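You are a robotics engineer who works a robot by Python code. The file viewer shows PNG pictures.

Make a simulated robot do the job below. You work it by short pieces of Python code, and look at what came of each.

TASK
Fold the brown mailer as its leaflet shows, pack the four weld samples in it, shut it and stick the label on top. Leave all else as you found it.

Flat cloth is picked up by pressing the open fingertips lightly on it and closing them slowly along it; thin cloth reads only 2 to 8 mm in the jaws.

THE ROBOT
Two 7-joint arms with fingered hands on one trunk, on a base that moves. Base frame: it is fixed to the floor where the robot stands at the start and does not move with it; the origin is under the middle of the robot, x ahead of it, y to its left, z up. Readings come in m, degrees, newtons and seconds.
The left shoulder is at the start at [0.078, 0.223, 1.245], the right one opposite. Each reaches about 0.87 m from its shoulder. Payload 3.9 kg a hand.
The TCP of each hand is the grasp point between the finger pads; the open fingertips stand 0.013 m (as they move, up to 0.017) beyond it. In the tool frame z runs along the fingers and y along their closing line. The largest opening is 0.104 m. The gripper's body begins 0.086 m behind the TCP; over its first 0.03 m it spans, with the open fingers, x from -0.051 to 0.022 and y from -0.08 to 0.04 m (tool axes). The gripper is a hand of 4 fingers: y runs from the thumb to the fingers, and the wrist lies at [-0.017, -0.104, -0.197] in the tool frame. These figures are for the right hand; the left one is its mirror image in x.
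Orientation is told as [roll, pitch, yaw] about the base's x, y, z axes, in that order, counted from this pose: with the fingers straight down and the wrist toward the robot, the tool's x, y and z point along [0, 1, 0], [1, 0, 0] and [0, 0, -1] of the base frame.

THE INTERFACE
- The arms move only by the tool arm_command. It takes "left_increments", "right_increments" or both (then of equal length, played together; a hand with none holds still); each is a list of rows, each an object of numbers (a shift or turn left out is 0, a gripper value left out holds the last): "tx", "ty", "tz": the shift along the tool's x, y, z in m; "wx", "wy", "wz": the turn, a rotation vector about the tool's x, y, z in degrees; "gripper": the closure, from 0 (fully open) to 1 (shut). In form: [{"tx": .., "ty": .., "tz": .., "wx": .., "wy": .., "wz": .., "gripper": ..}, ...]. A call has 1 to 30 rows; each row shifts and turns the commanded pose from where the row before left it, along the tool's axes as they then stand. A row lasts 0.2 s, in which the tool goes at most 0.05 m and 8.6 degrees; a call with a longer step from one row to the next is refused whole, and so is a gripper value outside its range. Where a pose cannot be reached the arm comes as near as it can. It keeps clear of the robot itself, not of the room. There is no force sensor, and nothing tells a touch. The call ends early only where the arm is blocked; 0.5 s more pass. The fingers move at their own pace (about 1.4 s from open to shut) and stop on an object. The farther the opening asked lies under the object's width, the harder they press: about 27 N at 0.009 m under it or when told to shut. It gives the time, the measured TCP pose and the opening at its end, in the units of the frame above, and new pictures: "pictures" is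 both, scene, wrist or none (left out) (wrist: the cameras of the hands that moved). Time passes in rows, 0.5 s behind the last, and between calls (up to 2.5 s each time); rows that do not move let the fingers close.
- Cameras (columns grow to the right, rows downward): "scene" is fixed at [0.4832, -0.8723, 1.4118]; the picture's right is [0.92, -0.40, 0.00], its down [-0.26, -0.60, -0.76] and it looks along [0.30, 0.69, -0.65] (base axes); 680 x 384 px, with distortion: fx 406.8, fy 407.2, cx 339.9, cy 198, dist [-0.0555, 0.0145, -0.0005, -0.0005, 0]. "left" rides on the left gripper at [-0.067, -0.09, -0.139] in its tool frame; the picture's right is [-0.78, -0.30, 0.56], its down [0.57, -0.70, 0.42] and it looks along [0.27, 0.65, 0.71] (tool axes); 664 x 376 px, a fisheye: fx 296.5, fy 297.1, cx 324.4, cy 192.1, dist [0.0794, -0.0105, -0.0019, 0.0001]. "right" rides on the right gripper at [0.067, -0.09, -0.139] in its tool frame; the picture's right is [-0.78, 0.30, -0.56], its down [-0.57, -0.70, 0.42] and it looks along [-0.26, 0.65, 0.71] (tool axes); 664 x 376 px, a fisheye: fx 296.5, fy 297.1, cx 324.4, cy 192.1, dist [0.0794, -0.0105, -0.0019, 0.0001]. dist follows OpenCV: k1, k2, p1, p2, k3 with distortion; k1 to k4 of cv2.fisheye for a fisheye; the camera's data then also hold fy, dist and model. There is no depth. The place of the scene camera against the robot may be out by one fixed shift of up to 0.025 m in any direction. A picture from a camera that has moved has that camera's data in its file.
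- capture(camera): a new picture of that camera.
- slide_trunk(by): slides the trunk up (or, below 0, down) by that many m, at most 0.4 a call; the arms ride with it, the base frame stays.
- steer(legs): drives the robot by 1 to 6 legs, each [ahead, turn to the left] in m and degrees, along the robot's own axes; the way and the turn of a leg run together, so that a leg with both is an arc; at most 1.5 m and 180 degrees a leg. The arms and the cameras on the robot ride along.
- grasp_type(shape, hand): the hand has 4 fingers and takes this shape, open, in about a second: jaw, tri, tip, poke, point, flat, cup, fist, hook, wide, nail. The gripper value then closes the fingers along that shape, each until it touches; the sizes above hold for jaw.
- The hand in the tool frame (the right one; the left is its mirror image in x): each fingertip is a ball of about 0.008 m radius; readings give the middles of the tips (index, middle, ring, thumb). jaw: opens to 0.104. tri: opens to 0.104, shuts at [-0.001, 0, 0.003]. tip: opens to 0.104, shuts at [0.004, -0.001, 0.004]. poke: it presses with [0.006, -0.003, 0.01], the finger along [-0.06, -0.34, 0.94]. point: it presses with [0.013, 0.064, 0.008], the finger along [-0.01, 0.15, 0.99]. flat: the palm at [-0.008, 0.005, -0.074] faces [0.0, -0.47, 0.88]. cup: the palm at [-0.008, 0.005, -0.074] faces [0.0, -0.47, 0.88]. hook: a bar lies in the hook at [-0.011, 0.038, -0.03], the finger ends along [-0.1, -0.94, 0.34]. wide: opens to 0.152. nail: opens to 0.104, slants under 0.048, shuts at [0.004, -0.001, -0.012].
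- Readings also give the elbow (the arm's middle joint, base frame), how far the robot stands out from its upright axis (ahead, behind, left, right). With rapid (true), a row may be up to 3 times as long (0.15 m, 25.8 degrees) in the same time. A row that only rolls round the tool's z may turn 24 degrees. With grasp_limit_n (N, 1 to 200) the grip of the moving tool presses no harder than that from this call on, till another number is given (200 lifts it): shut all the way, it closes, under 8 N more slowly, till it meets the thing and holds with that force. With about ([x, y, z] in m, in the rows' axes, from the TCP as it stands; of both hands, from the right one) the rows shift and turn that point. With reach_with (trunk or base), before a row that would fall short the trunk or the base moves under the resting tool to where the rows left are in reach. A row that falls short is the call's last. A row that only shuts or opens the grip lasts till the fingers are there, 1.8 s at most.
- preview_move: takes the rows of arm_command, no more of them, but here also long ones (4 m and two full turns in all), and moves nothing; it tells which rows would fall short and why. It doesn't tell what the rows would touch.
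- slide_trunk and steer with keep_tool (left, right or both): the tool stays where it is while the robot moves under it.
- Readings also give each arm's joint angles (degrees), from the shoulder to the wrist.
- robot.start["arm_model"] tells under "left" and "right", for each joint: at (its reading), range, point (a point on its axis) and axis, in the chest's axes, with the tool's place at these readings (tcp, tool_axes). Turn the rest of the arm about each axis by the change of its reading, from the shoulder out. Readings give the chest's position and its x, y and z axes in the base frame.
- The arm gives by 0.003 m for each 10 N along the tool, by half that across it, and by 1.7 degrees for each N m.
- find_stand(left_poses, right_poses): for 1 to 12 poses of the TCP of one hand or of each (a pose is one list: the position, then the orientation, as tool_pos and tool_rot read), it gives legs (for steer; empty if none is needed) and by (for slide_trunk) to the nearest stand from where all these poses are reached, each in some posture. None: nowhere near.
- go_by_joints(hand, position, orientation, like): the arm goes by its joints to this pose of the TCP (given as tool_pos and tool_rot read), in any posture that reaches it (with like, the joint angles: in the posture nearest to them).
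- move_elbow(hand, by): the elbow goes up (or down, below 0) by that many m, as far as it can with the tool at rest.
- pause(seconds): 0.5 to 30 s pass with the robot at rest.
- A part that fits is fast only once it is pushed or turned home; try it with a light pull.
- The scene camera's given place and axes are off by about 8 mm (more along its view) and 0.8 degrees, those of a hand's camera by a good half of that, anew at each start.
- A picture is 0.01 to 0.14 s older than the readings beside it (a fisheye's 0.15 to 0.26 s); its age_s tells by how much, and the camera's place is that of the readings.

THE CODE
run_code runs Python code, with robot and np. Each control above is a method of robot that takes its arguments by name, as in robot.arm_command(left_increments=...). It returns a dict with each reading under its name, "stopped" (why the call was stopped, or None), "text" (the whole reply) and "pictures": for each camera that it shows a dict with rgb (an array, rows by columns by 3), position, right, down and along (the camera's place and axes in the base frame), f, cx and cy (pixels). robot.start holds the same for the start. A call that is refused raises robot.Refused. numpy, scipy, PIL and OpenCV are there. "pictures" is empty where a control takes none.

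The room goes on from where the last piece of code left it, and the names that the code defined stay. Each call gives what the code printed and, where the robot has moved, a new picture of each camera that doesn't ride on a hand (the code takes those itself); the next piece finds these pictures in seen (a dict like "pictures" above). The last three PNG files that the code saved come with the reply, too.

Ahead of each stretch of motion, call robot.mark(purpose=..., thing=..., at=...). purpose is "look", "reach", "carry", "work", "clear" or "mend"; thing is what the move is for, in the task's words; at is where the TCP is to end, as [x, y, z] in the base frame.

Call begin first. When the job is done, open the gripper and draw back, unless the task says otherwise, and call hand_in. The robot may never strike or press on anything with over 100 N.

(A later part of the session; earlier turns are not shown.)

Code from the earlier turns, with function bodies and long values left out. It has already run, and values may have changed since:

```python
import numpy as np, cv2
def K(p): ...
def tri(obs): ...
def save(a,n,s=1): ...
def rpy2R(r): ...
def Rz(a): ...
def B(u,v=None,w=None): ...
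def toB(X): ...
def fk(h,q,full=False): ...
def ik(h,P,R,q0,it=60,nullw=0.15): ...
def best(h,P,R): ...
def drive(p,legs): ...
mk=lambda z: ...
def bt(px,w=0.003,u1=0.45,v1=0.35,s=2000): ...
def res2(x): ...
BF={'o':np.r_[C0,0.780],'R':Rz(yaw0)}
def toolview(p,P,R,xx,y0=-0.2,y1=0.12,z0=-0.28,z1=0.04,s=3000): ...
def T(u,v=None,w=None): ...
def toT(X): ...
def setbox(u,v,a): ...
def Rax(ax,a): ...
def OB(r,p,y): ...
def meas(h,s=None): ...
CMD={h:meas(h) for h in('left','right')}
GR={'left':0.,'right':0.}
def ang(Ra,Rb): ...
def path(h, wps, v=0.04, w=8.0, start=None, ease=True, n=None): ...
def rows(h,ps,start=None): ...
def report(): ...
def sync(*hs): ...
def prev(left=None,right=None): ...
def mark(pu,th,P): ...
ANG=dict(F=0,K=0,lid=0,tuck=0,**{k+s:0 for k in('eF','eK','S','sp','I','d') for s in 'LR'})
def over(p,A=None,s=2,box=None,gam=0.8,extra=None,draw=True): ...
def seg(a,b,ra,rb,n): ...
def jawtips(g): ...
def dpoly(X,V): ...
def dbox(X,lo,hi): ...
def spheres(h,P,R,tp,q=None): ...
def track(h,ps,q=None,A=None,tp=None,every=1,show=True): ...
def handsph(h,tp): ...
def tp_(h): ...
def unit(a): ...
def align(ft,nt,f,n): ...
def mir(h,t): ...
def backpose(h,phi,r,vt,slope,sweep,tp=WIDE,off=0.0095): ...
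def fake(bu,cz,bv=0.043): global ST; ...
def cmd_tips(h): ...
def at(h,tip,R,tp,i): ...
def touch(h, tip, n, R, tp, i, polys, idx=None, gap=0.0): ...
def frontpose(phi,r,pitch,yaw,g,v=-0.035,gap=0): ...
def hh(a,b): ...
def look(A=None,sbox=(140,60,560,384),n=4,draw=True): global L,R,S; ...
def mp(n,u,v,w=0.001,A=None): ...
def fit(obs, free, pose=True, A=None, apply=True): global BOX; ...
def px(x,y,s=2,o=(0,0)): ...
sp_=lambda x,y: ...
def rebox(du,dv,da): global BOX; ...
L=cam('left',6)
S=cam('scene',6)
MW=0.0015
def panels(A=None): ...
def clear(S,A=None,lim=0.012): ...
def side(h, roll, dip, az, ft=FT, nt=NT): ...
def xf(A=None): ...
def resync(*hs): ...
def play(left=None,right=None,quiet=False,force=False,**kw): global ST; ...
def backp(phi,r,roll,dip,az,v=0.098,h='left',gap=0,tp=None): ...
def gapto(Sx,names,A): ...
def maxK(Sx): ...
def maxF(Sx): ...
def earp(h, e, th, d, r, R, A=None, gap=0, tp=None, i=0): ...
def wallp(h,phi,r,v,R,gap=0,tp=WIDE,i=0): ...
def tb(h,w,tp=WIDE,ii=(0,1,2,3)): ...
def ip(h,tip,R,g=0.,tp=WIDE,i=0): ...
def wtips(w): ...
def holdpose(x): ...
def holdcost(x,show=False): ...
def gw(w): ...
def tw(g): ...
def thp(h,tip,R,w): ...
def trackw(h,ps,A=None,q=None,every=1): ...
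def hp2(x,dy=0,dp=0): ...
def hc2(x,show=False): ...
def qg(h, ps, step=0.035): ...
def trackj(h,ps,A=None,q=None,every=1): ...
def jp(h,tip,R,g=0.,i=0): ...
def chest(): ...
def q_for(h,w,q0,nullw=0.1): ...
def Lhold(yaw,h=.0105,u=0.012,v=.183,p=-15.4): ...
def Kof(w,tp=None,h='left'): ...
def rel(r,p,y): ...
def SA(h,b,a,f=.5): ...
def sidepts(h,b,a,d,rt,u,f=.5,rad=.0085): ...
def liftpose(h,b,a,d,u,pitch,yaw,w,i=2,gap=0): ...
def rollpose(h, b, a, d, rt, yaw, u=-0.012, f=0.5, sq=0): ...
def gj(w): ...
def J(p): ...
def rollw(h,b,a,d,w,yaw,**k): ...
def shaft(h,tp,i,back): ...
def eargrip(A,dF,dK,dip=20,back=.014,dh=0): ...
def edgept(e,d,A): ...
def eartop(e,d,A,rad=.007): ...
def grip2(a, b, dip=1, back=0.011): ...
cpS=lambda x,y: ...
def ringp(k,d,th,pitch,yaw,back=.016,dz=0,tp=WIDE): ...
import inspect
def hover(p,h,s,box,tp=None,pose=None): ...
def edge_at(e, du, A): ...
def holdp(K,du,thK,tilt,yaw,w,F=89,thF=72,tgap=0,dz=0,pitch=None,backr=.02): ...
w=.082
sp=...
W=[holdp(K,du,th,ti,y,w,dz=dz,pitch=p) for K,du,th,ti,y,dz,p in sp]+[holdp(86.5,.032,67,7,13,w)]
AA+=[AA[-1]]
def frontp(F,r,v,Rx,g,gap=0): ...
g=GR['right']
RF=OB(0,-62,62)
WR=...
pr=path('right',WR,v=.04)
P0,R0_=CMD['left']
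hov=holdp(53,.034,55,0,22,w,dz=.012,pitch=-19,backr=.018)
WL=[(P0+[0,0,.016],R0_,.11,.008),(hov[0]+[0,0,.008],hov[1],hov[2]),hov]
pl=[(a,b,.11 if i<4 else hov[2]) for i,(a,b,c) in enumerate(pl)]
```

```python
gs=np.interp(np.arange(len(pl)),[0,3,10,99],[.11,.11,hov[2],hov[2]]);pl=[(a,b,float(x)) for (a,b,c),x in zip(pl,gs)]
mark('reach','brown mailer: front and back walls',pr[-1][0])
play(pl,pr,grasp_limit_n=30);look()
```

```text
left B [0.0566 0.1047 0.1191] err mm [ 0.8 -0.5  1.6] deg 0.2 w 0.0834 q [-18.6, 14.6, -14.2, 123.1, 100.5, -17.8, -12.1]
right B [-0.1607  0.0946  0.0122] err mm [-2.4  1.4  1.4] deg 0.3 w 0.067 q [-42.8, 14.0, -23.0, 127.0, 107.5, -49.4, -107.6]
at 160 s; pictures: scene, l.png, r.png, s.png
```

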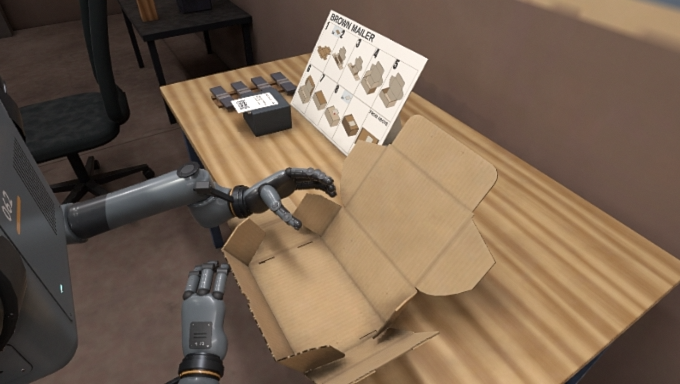

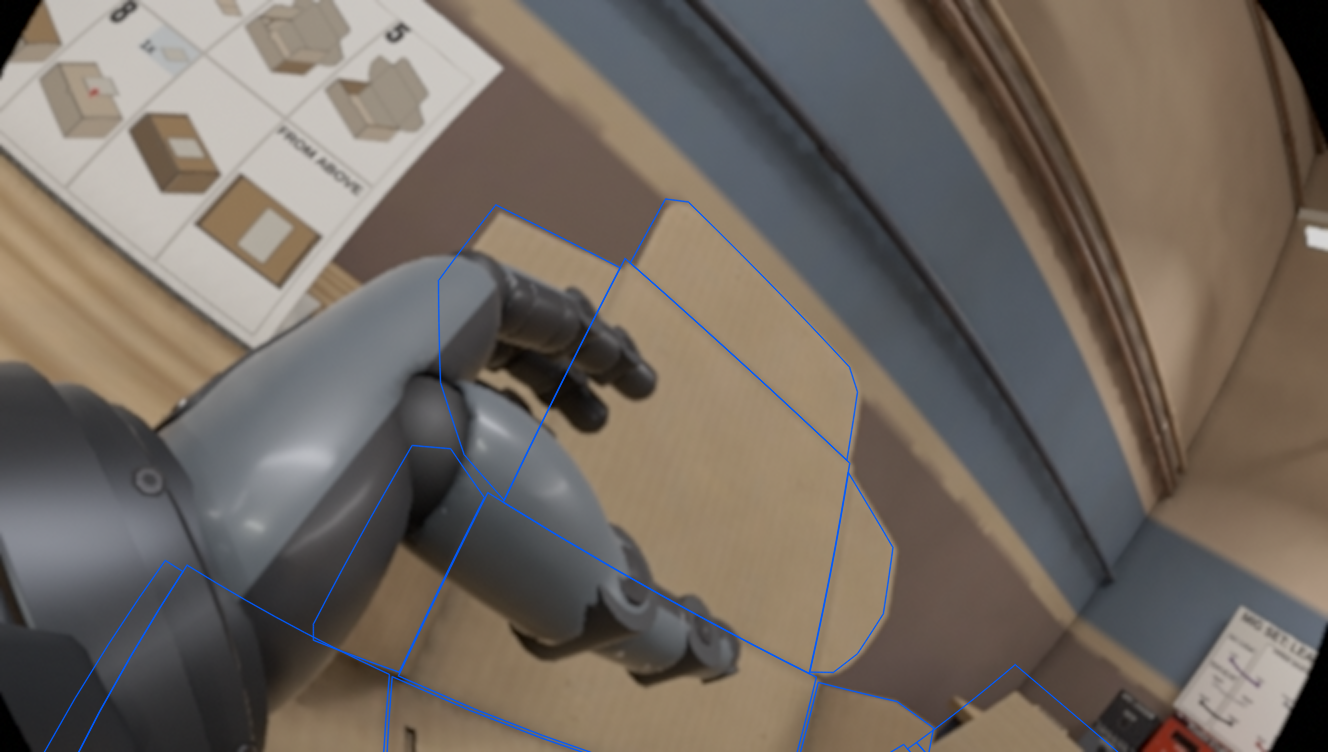

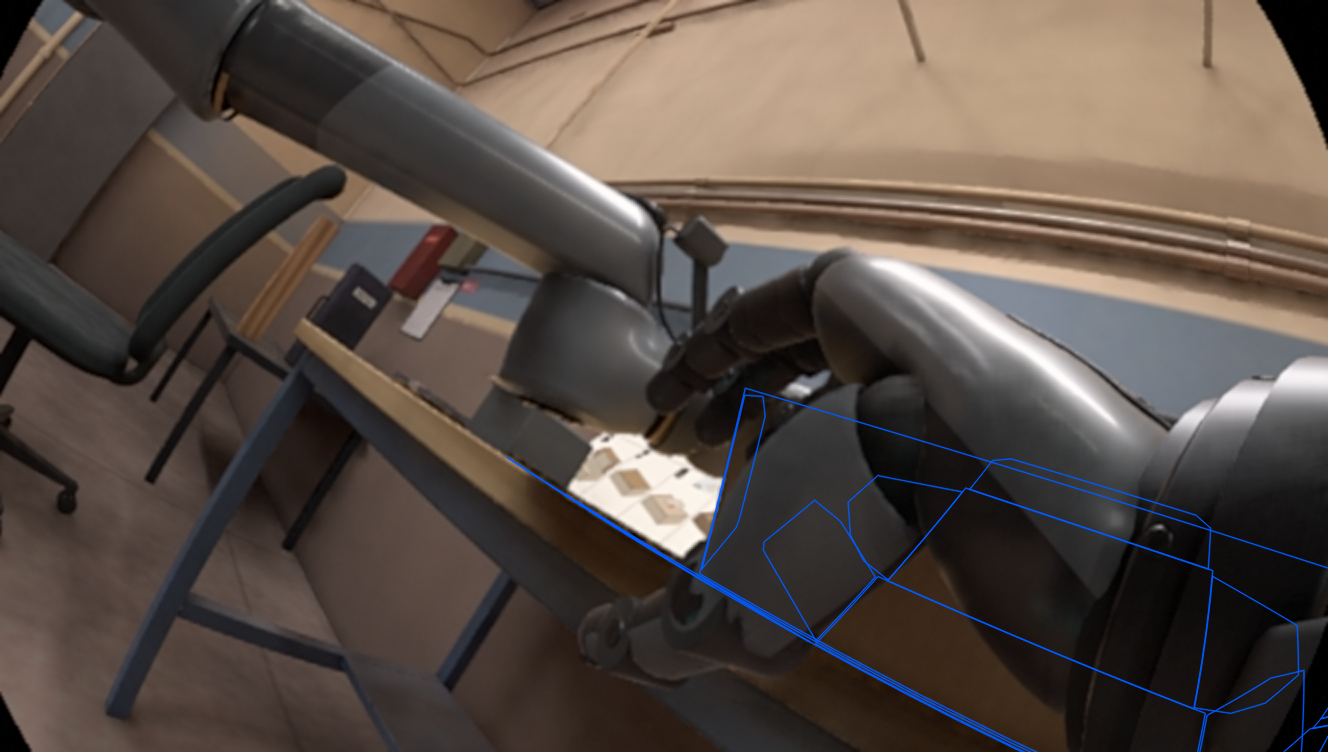

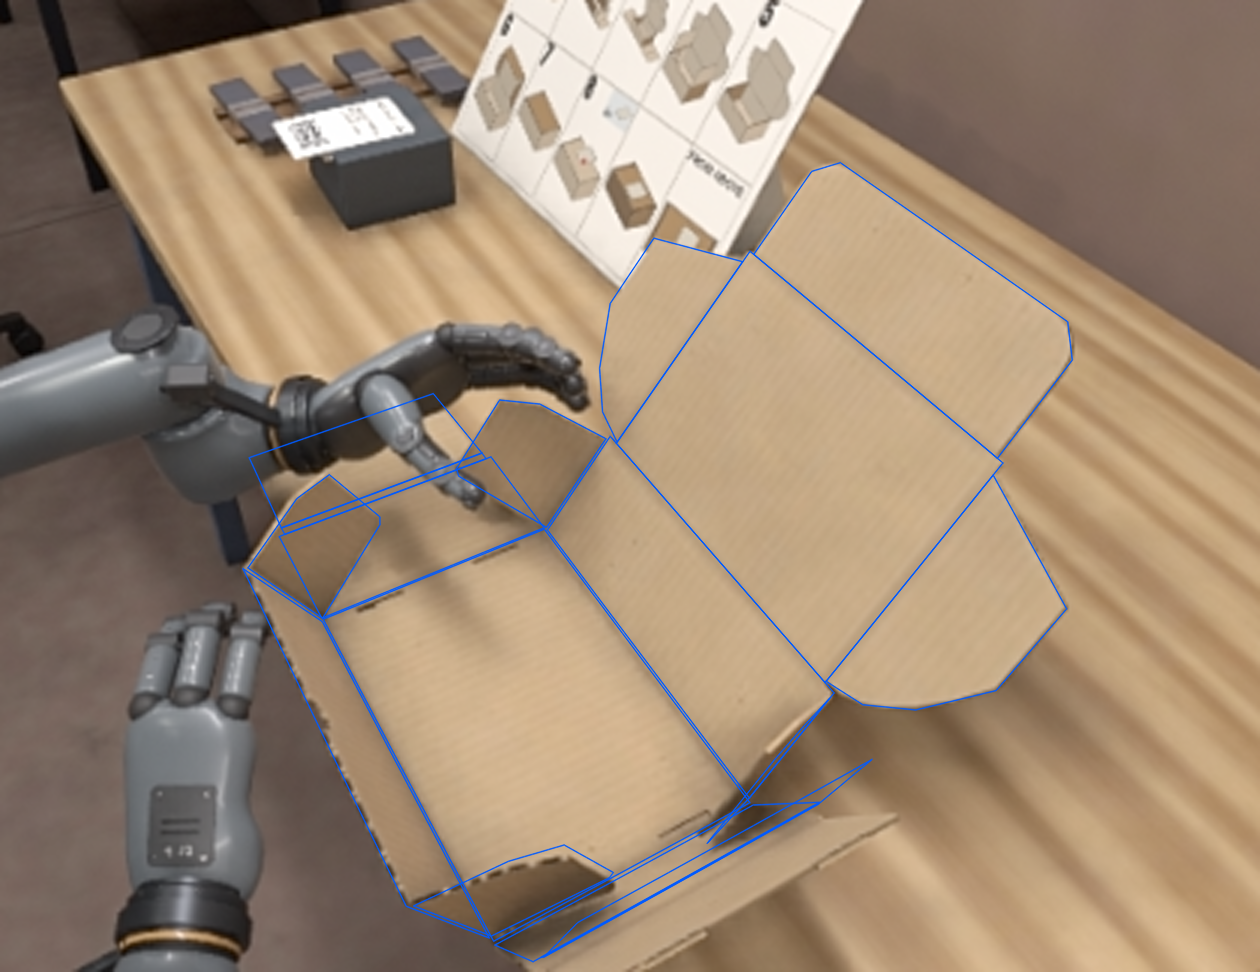

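```python
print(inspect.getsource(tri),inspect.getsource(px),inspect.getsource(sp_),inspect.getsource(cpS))
save(hover(S,'left',10,(225,160,345,240)),'a.png');save(hover(L,'left',5,(230,200,400,360)),'c.png')
P,Rm=meas('left')[:2];print(tp_('left'))
for a,b in(((403,437),(628,595)),((463,490),(712,640))):
    X=tri([(S,sp_(*a)),(L,px(*b))]) if False else None
```

```text
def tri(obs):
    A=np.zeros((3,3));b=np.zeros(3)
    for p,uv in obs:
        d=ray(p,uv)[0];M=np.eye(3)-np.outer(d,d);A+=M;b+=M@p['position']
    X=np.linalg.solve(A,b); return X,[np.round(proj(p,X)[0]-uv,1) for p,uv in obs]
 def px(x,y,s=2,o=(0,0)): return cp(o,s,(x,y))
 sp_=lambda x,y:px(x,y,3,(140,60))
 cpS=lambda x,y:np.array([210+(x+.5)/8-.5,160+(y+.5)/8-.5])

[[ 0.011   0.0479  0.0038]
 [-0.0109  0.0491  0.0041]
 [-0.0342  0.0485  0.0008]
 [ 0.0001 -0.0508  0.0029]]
at 160 s; pictures: a.png, c.png
```

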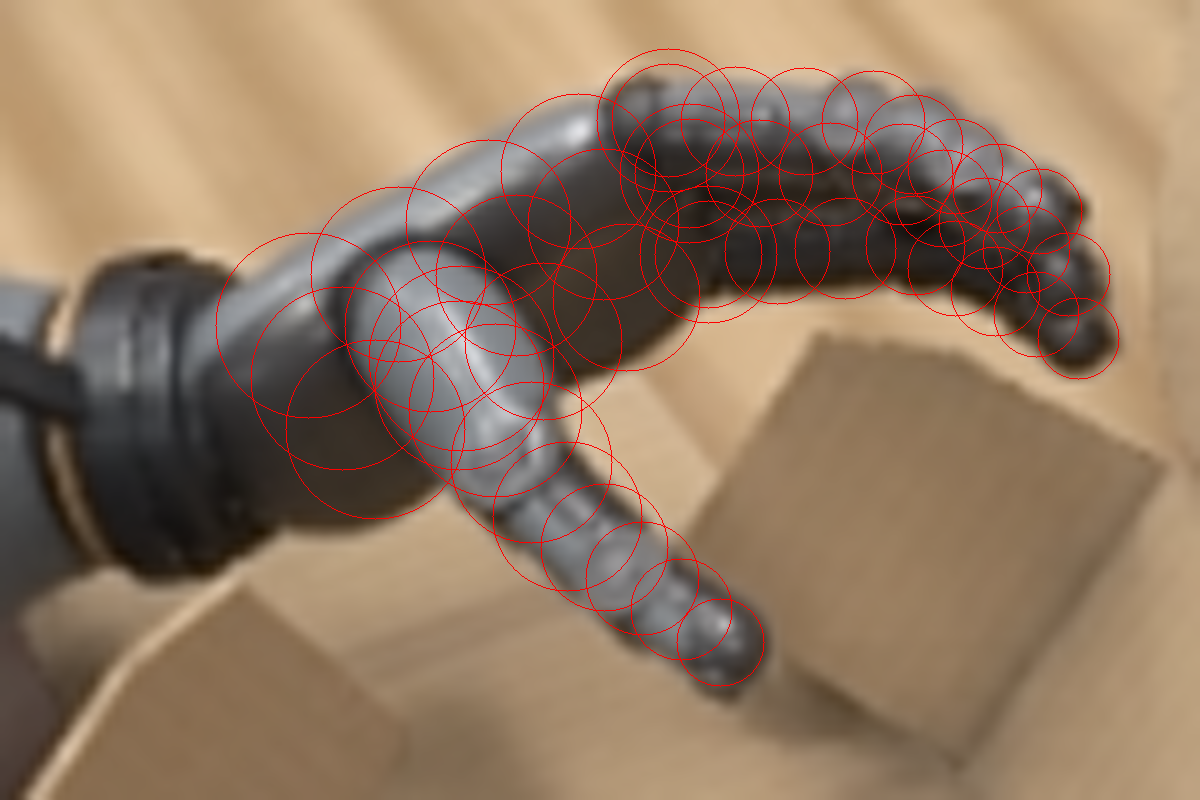

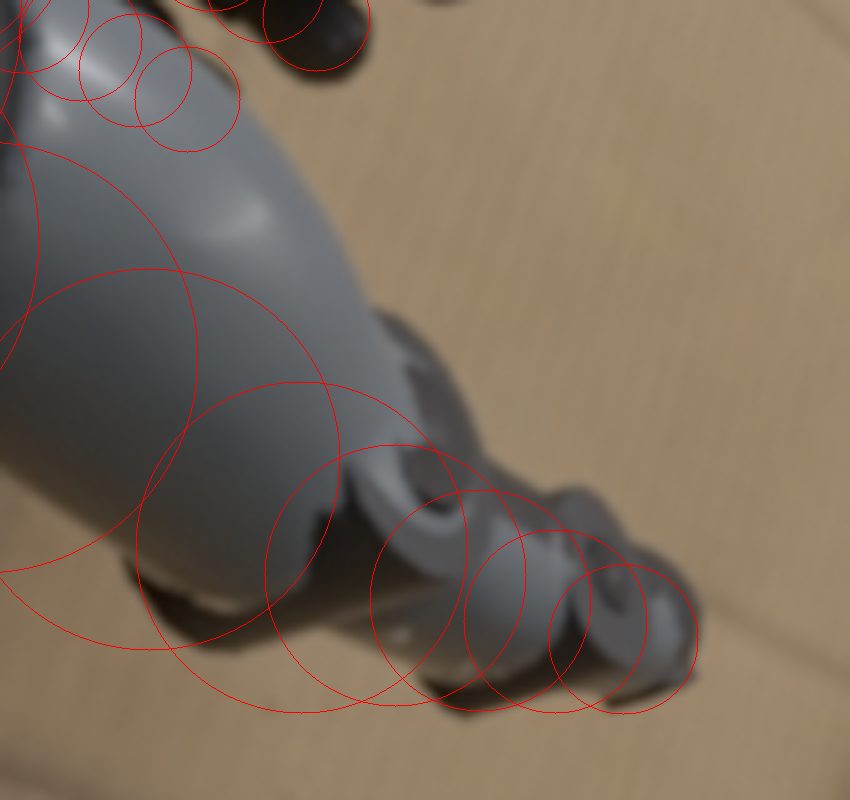

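```python
for a,b in(((520,470),(315,515)),((650,595),(540,620)),((725,645),(630,630))):
    X,r=tri([(S,px(*a,10,(225,160))),(L,px(*b,5,(230,200)))]);print(np.round(mir('left',Rm.T@(X-P)),4),r)
```

```text
[ 0.0044 -0.0447 -0.0509] [array([-0.3,  0.7]), array([-0.2, -3.5])]
[ 0.0006 -0.0502 -0.0145] [array([-0.,  0.]), array([-0.,  0.])]
[ 0.0005 -0.0505  0.0042] [array([ 0.1, -0.3]), array([0.1, 1.1])]
at 160 s; pictures: none, as the robot has not moved
```

```python
ANG.update(SR=46)
TPH=tp_('left').copy();gh=GR['left']
def holdp(K,du,thK,tilt,yaw,F=89,thF=68,tgap=0,dz=0,pitch=None,backr=.018):
    tp=TPH;A={'K':K,'eKL':thK,'F':F,'eFL':thF}
    rp=mir('left',tp[2]+np.array([0,.1*backr,-backr]));d=du/np.sin(np.radians(thK))
    c=eartop('eKL',d,A,.0075)+[0,0,dz]
    t0=mir('left',tp[3]);t1=mir('left',tp[3]+np.array([.004,.006,-.054]))
    def pose(p): Rb=rpy2R([-90-tilt,p,yaw]);return c-Rb@rp,Rb
    def gap(p):
        P,Rb=pose(p);E=np.array([edgept('eFL',x,A) for x in np.linspace(0,.075,76)]);s=np.linspace(0,1,55)
        X=P+(t0+(t1-t0)*s[:,None])@Rb.T;D=np.linalg.norm(X[:,None]-E[None],axis=2)*np.sign(X[:,None,2]-E[None,:,2]+.004)
        Da=np.abs(D);i,j=np.unravel_index((Da-(.0072+.0045*s[:,None])).argmin(),D.shape);return D[i,j]-(.0072+.0045*s[i]),i,j
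    if pitch is None:
        pitch=next(p for p in np.arange(0,-40,-.1) if gap(p)[0]<=tgap)
    P,Rb=pose(pitch);g_=gap(pitch);print('   K',K,'pitch %.1f thumb gap %.4f at %d mm from tip, d=%d'%(pitch,*g_),'ring c',np.round(c,3))
    return B(P),BF['R']@Rb,gh
sp=[(53,.033,52,0,22,-19),(62,.033,55,2,20,-18),(71,.033,58,3,17,-16)]
W=[holdp(K,du,th,ti,y,pitch=p,F=f) for (K,du,th,ti,y,p),f in zip(sp,(62,69,76))]
pl=path('left',W,v=.007,w=3)
n=len(pl);g=GR['right']
pr=path('right',[frontp(63,.058,.095,RF,g),frontp(69,.058,.095,RF,g),frontp(76,.058,.095,RF,g)],n=n)
print(n);trackw('left',pl,every=2);trackj('right',pr,every=3);prev(pl,pr)
mark('work','brown mailer: front and back walls',pl[-1][0])
play(pl,pr);ANG.update(K=71,F=76,eKL=56);look()
```

```text
K 53 pitch -19.0 thumb gap 0.0358 at 54 mm from tip, d=75 ring c [0.105 0.146 0.089]
   K 62 pitch -18.0 thumb gap 0.0138 at 54 mm from tip, d=75 ring c [0.091 0.143 0.092]
   K 71 pitch -16.0 thumb gap 0.0076 at 54 mm from tip, d=68 ring c [0.077 0.141 0.093]
8
0 [[0.098, 0.118, 0.139], [0.11, 0.128, 0.097], [0.014, 0.087, 0.097]] [-19.  13. -13. 122. 102. -20. -14.] e0.000 m21 eKL:3(#30)
2 [[0.097, 0.12, 0.132], [0.109, 0.129, 0.089], [0.013, 0.09, 0.09]] [-19.  11. -11. 120. 103. -23. -17.] e0.000 m23 eKL:-3(#31) IL:11(#49)
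4 [[0.083, 0.12, 0.135], [0.095, 0.127, 0.093], [-0.002, 0.091, 0.095]] [-21.  10. -10. 122. 105. -27. -17.] e0.000 m22 eKL:-6(#30)
6 [[0.072, 0.119, 0.137], [0.083, 0.124, 0.093], [-0.016, 0.093, 0.098]] [-22.  11. -10. 123. 106. -29. -14.] e0.000 m20 eKL:-7(#29)
7 [[0.069, 0.119, 0.137], [0.08, 0.124, 0.094], [-0.019, 0.094, 0.099]] [-23.  11. -10. 123. 105. -30. -13.] e0.000 m20 eFL:11(#41) eKL:-7(#29)
0 [[-0.155, 0.119, 0.047], [-0.119, 0.095, 0.049], [-0.166, 0.077, -0.027]] [ -42.   16.  -23.  127.  109.  -48. -108.] e0.000 m16 F:1(#30)
3 [[-0.149, 0.119, 0.051], [-0.112, 0.095, 0.053], [-0.159, 0.077, -0.023]] [ -40.   18.  -24.  127.  110.  -45. -107.] e0.000 m16 F:-7(#30)
6 [[-0.142, 0.119, 0.055], [-0.105, 0.095, 0.056], [-0.152, 0.077, -0.019]] [ -38.   18.  -24.  128.  110.  -44. -106.] e0.000 m16 F:-5(#30) eFL:9(#20)
7 [[-0.141, 0.119, 0.055], [-0.104, 0.095, 0.057], [-0.151, 0.077, -0.018]] [ -38.   18.  -24.  128.  110.  -44. -106.] e0.000 m16 F:-4(#30) eFL:9(#20)
8 rows: every row is in reach
left fingertips at the last pose, as now bent (base frame): [[0.674, -0.333, 0.917], [0.681, -0.331, 0.896], [0.686, -0.326, 0.874], [0.591, -0.37, 0.879]]
right fingertips at the last pose, as now bent (base frame): [[0.466, -0.359, 0.835], [0.487, -0.367, 0.835], [0.506, -0.378, 0.837], [0.463, -0.401, 0.761]]
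left B [0.0244 0.11   0.1129] err mm [-1.5  0.8  0.3] deg 0.3 w 0.0805 q [-22.4, 13.5, -10.2, 123.2, 108.4, -28.1, -14.6]
right B [-0.1436  0.0929  0.0196] err mm [-1.2 -0.3 -0.3] deg 0.4 w 0.067 q [-40.2, 14.0, -22.8, 127.6, 106.0, -48.0, -104.1]
at 162 s; pictures: scene, l.png, r.png, s.png
```

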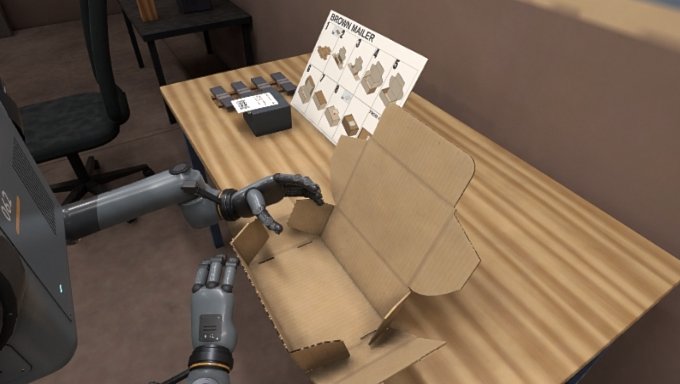

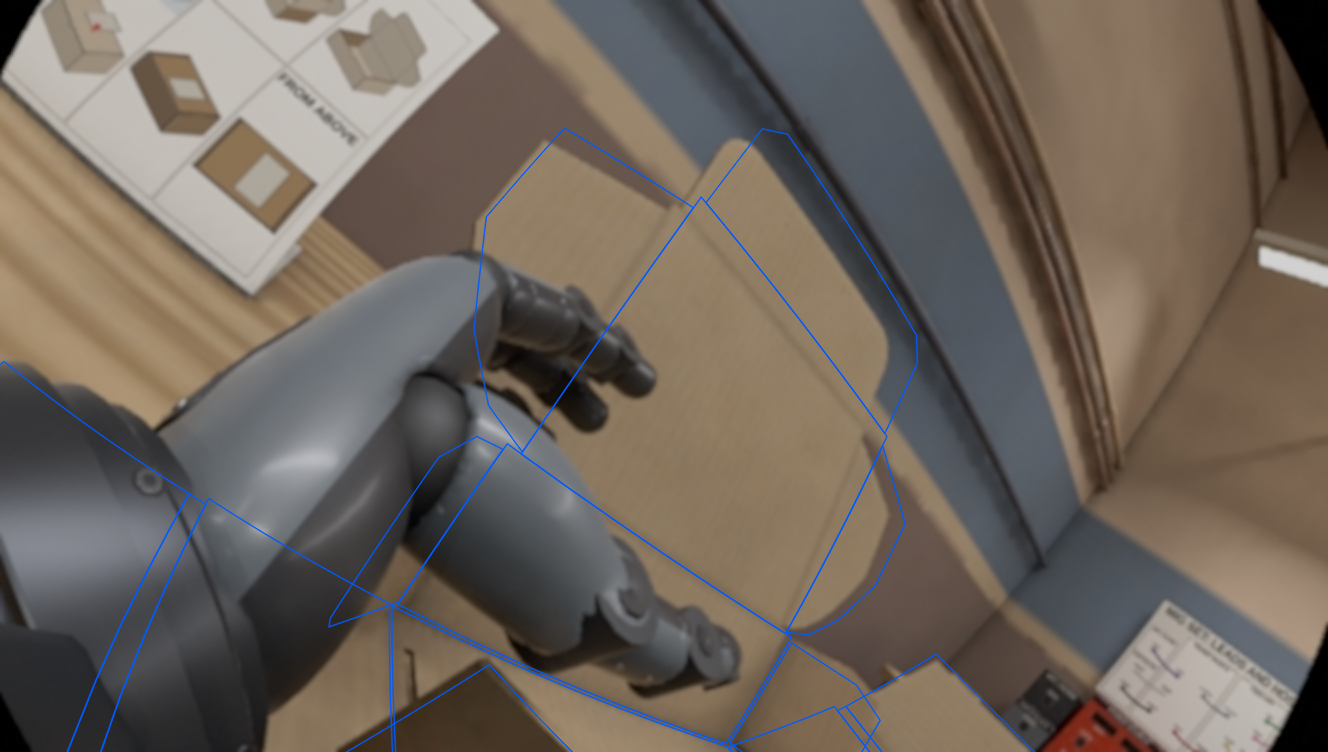

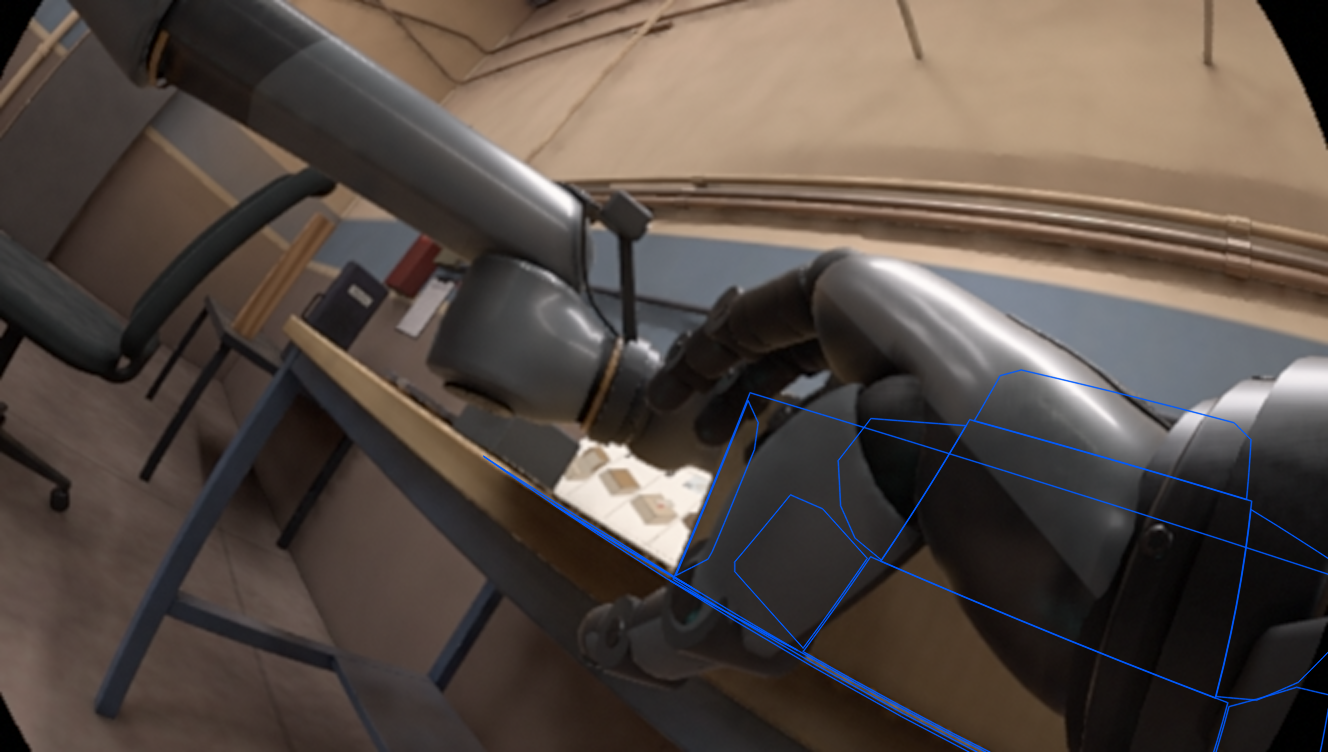

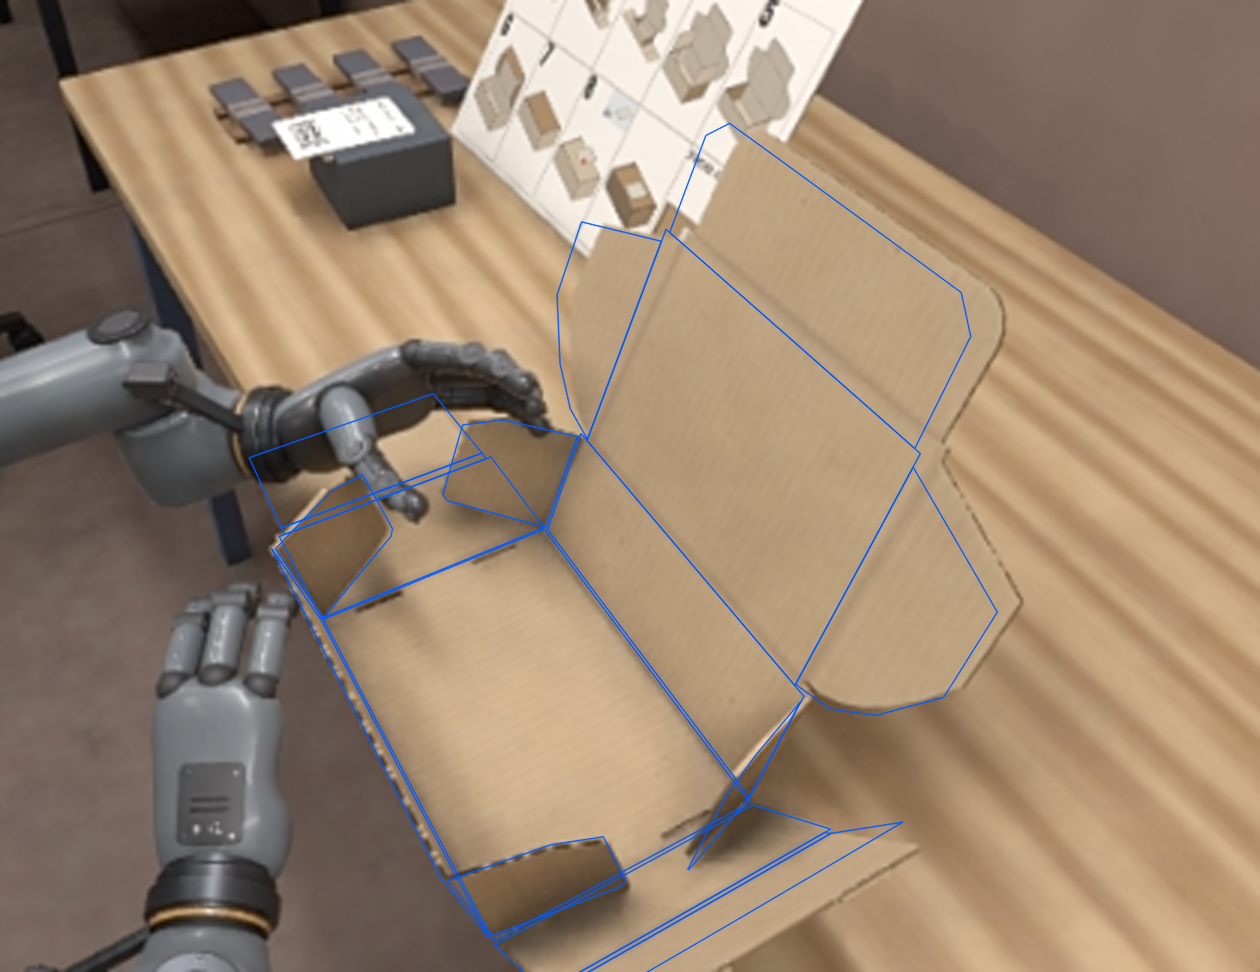

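```python
ANG.update(K=67,F=75,SR=38)
save(over(S,None,8,(270,260,460,384),draw=False),'a.png');save(over(S,None,8,(270,260,460,384)),'b.png');save(over(S,None,8,(210,160,360,270)),'c.png')
```

```text
at 162 s; pictures: a.png, b.png, c.png
```

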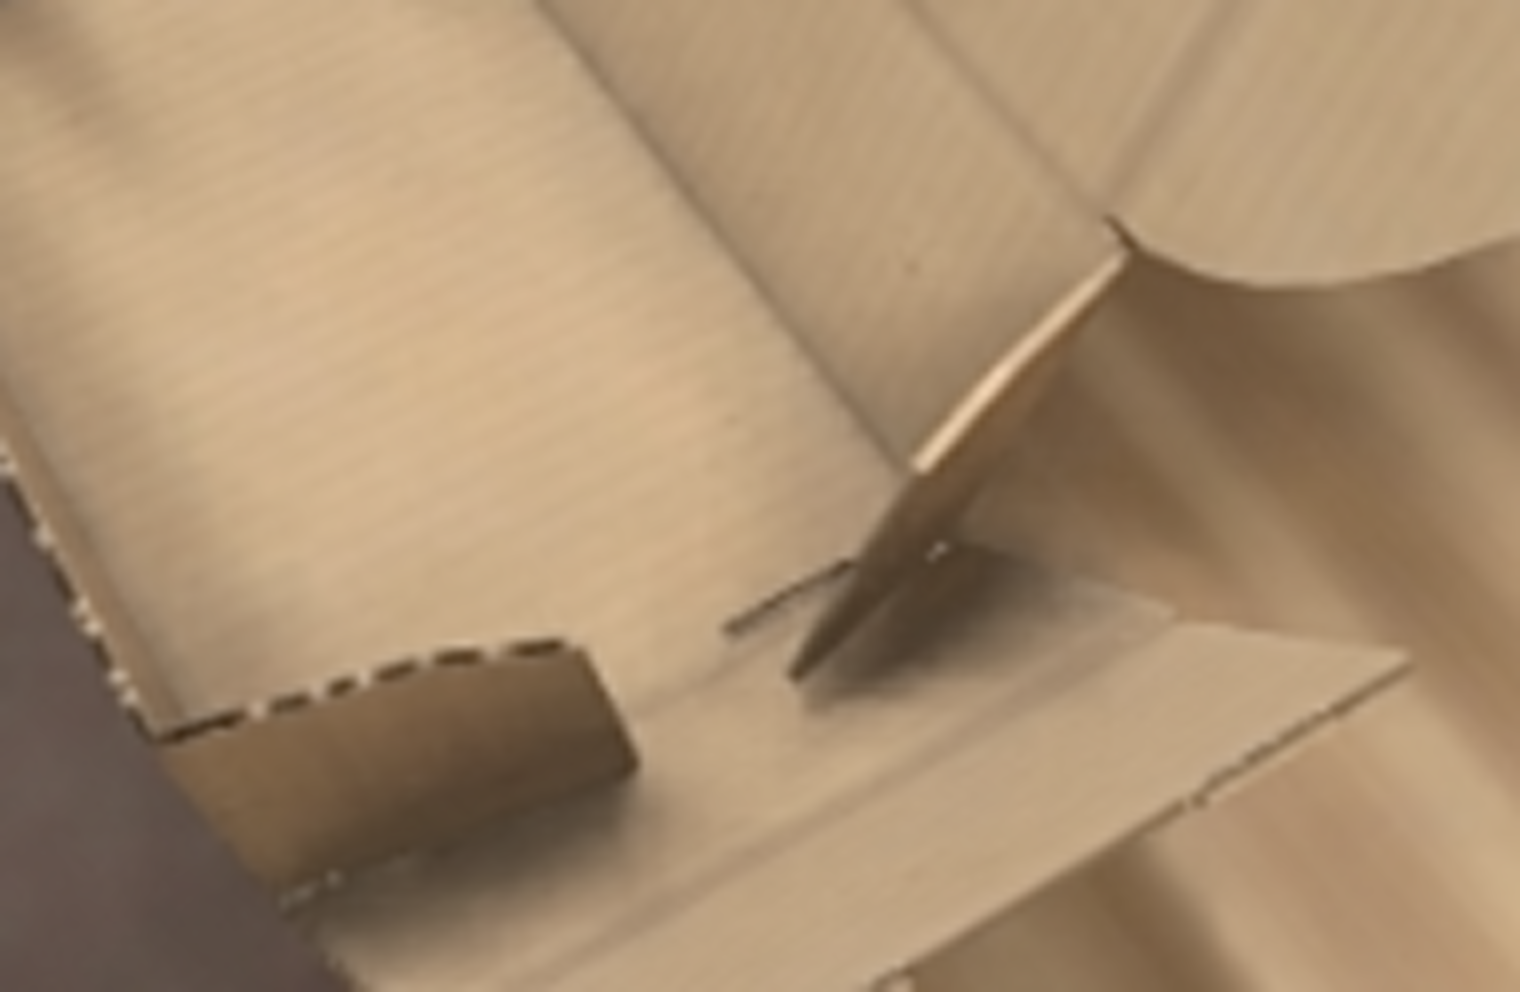

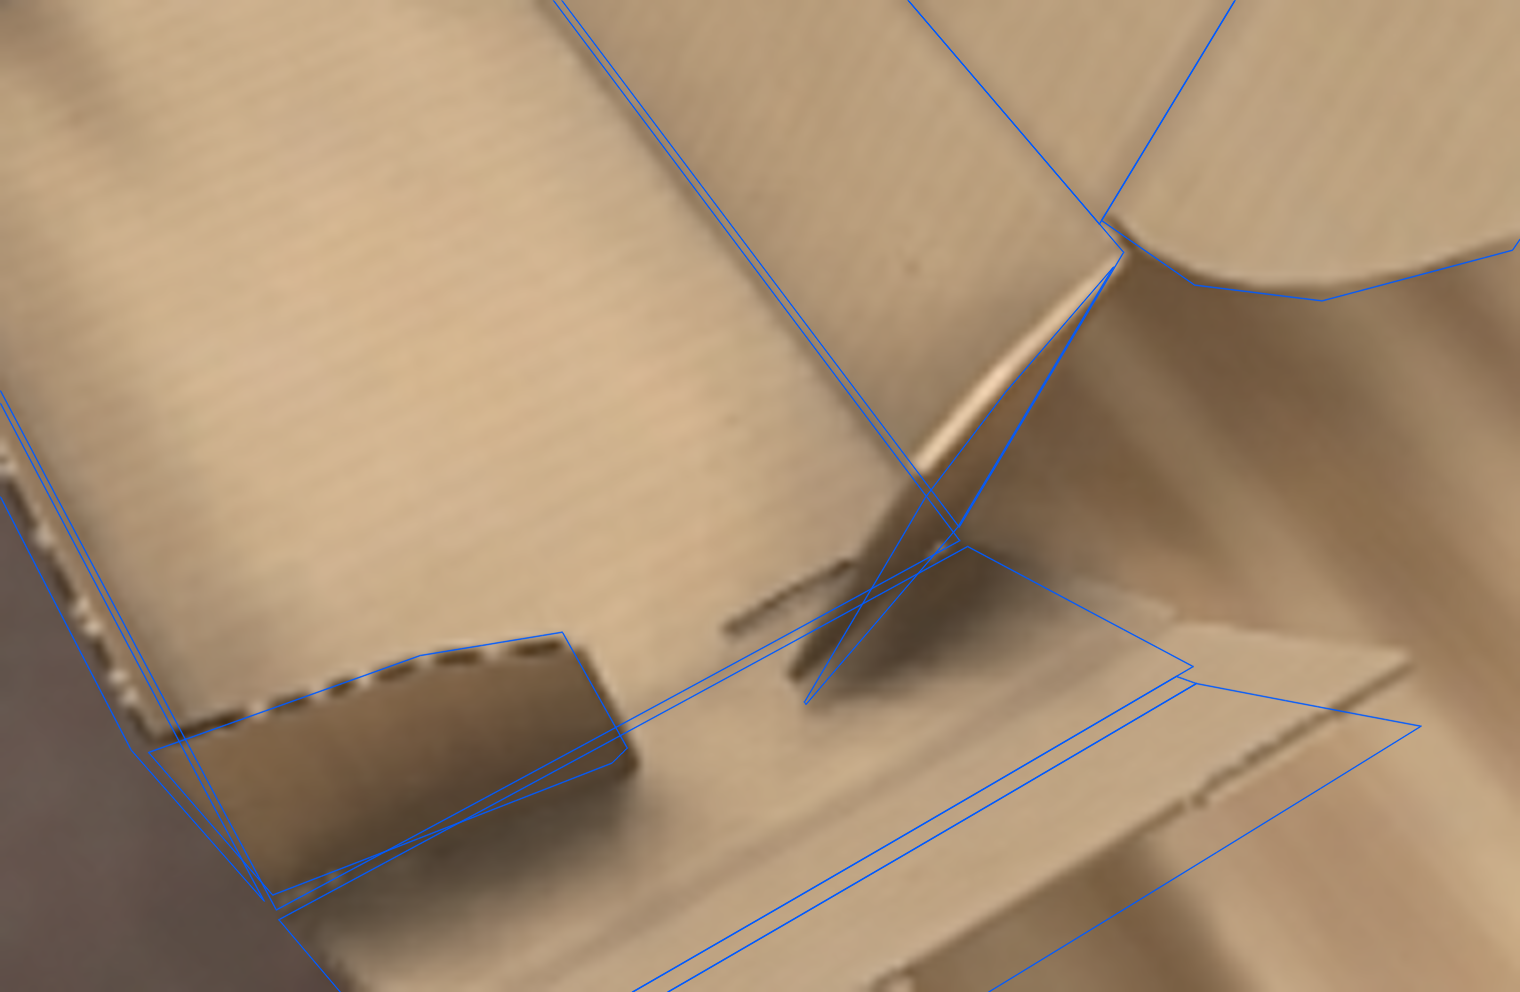

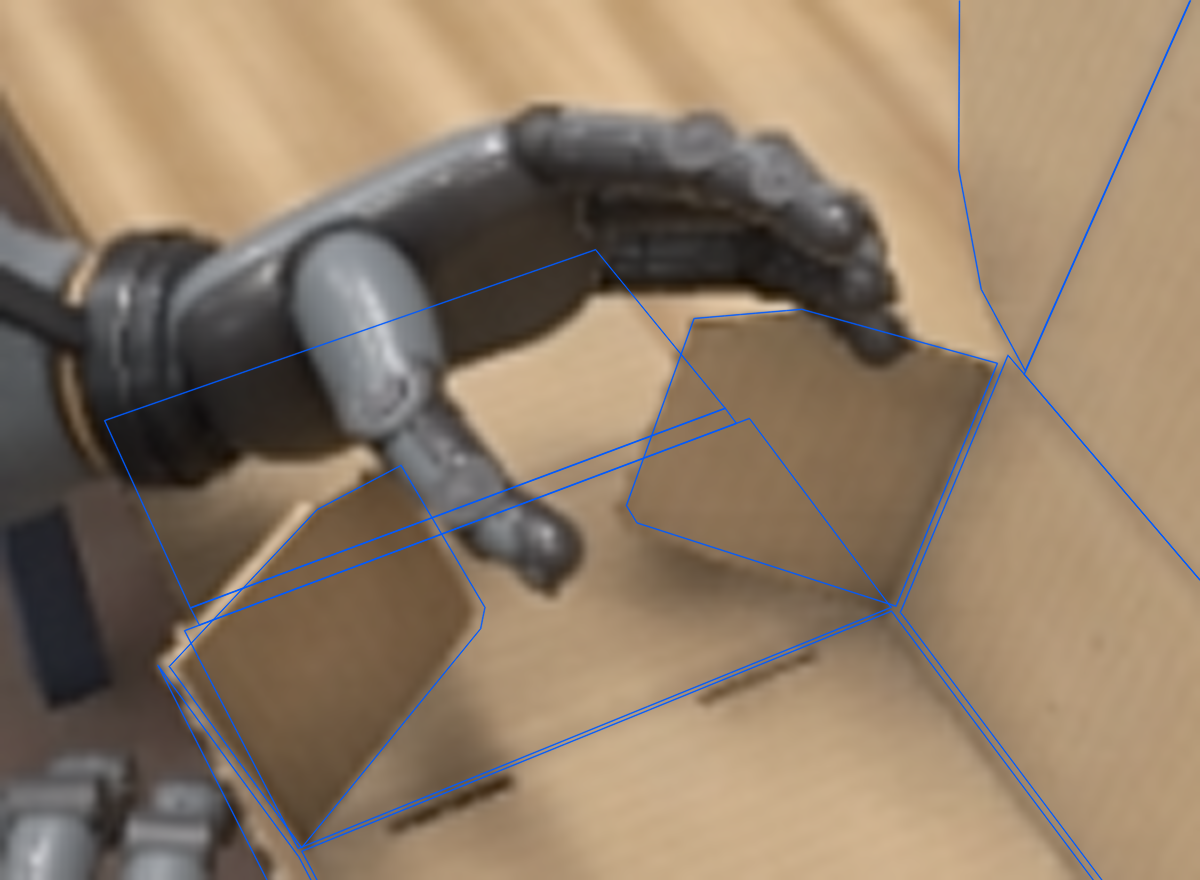

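```python
cA=lambda x,y:px(x,y,8,(270,260))
obs=[(S,cpS(390,828),'floor',-.0585,.1167),(S,cpS(510,781),'floor',-.0255,.1167),(S,cpS(700,703),'floor',.0255,.1167),(S,cpS(815,657),'floor',.0585,.1167),(S,cA(727,632),'floor',.0255,-.1167),
(S,cA(1128,250),'K',.162,-.12),(S,cA(160,745),'F',-.162,-.12),(S,cpS(160,662),'F',-.162,.12),(S,cA(920,470),'eKR',.156,-.17),(S,cA(793,682),'eKR',.084,-.192),(S,cA(578,645),'eFR',-.144,-.194),(S,cA(635,768),'eFR',-.084,-.192),
(S,cA(1172,608),'SR',.081,-.206),(S,cA(1412,660),'IR',.074,-.293),(S,cpS(692,320),'eKL',.144,.194),(S,cpS(622,512),'eKL',.084,.192),(S,cpS(305,508),'eFL',-.156,.17),(S,sp_(690,228),'lid',.316,.112),(S,sp_(945,443),'lid',.316,-.112)]
fit(obs,['K','F','lid','eKR','eFR','SR','IR','eKL','eFL'])
X=xf();
for e,u in(('eKR',.084),('eFR',-.084)):
    p=X[e][0]@[u,-.192,MW]+X[e][1];print(e,p,np.degrees(np.arctan2(p[2]-.003,-p[1]-.1235)))
```

```text
box [-0.1493 -0.0183 -1.5746] {'K': 74.1, 'F': 76.2, 'lid': -13.6, 'eKR': 69.0, 'eFR': 73.6, 'SR': 45.6, 'IR': -1.5, 'eKL': 44.2, 'eFL': 58.3} res [ 0.5  0.8  1.2  0.1  0.8  0.1  0.9 -0.2  0.6  0.3 -4.8  0.8 -1.   0.   0.6  0.4  3.7 -7.6 -1.8  3.9  0.7 -0.2 -0.2  0.1  1.2 -0.4  0.1 -0.1 -2.9 -0.5  1.5
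 -0.6  0.1 -0.2 -0.8  1.8 -0.1  3. ]
eKR [ 0.0164 -0.1465  0.0249] 43.62993931677677
eFR [-0.0138 -0.1411  0.023 ] 48.707583647566906
at 162 s; pictures: none, as the robot has not moved
```

```python
obs[8]=(S,cA(920,470),'eKR',.144,-.194)
ANG.update(lid=-1.3)
fit(obs,['K','F','eKR','eFR','SR','IR','eKL','eFL'])
X=xf();
for e,u in(('eKR',.084),('eFR',-.084)):
    p=X[e][0]@[u,-.192,MW]+X[e][1];print(e,p,np.degrees(np.arctan2(p[2]-.003,-p[1]-.1235)))
look()
```

```text
box [-0.1501 -0.0174 -1.4027] {'K': 65.5, 'F': 76.7, 'eKR': 68.6, 'eFR': 73.1, 'SR': 44.9, 'IR': -0.8, 'eKL': 57.0, 'eFL': 59.3} res [-0.2  0.8  0.5  0.   0.  -0.   0.2 -0.4  0.  -0.  -0.2 -1.  -1.  -0.5  0.2  0.2  0.1 -0.2  0.4 -0.5  0.6 -0.2 -0.6  0.2  0.8 -0.3 -0.2  0.1 -0.4 -0.4  0.
  0.3  0.  -0.1 -0.7  0.9  0.3  1.7]
eKR [ 0.0206 -0.147   0.0341] 52.867020870101435
eFR [-0.0137 -0.1416  0.0224] 47.00429033278719
at 162 s; pictures: l.png, r.png, s.png
```

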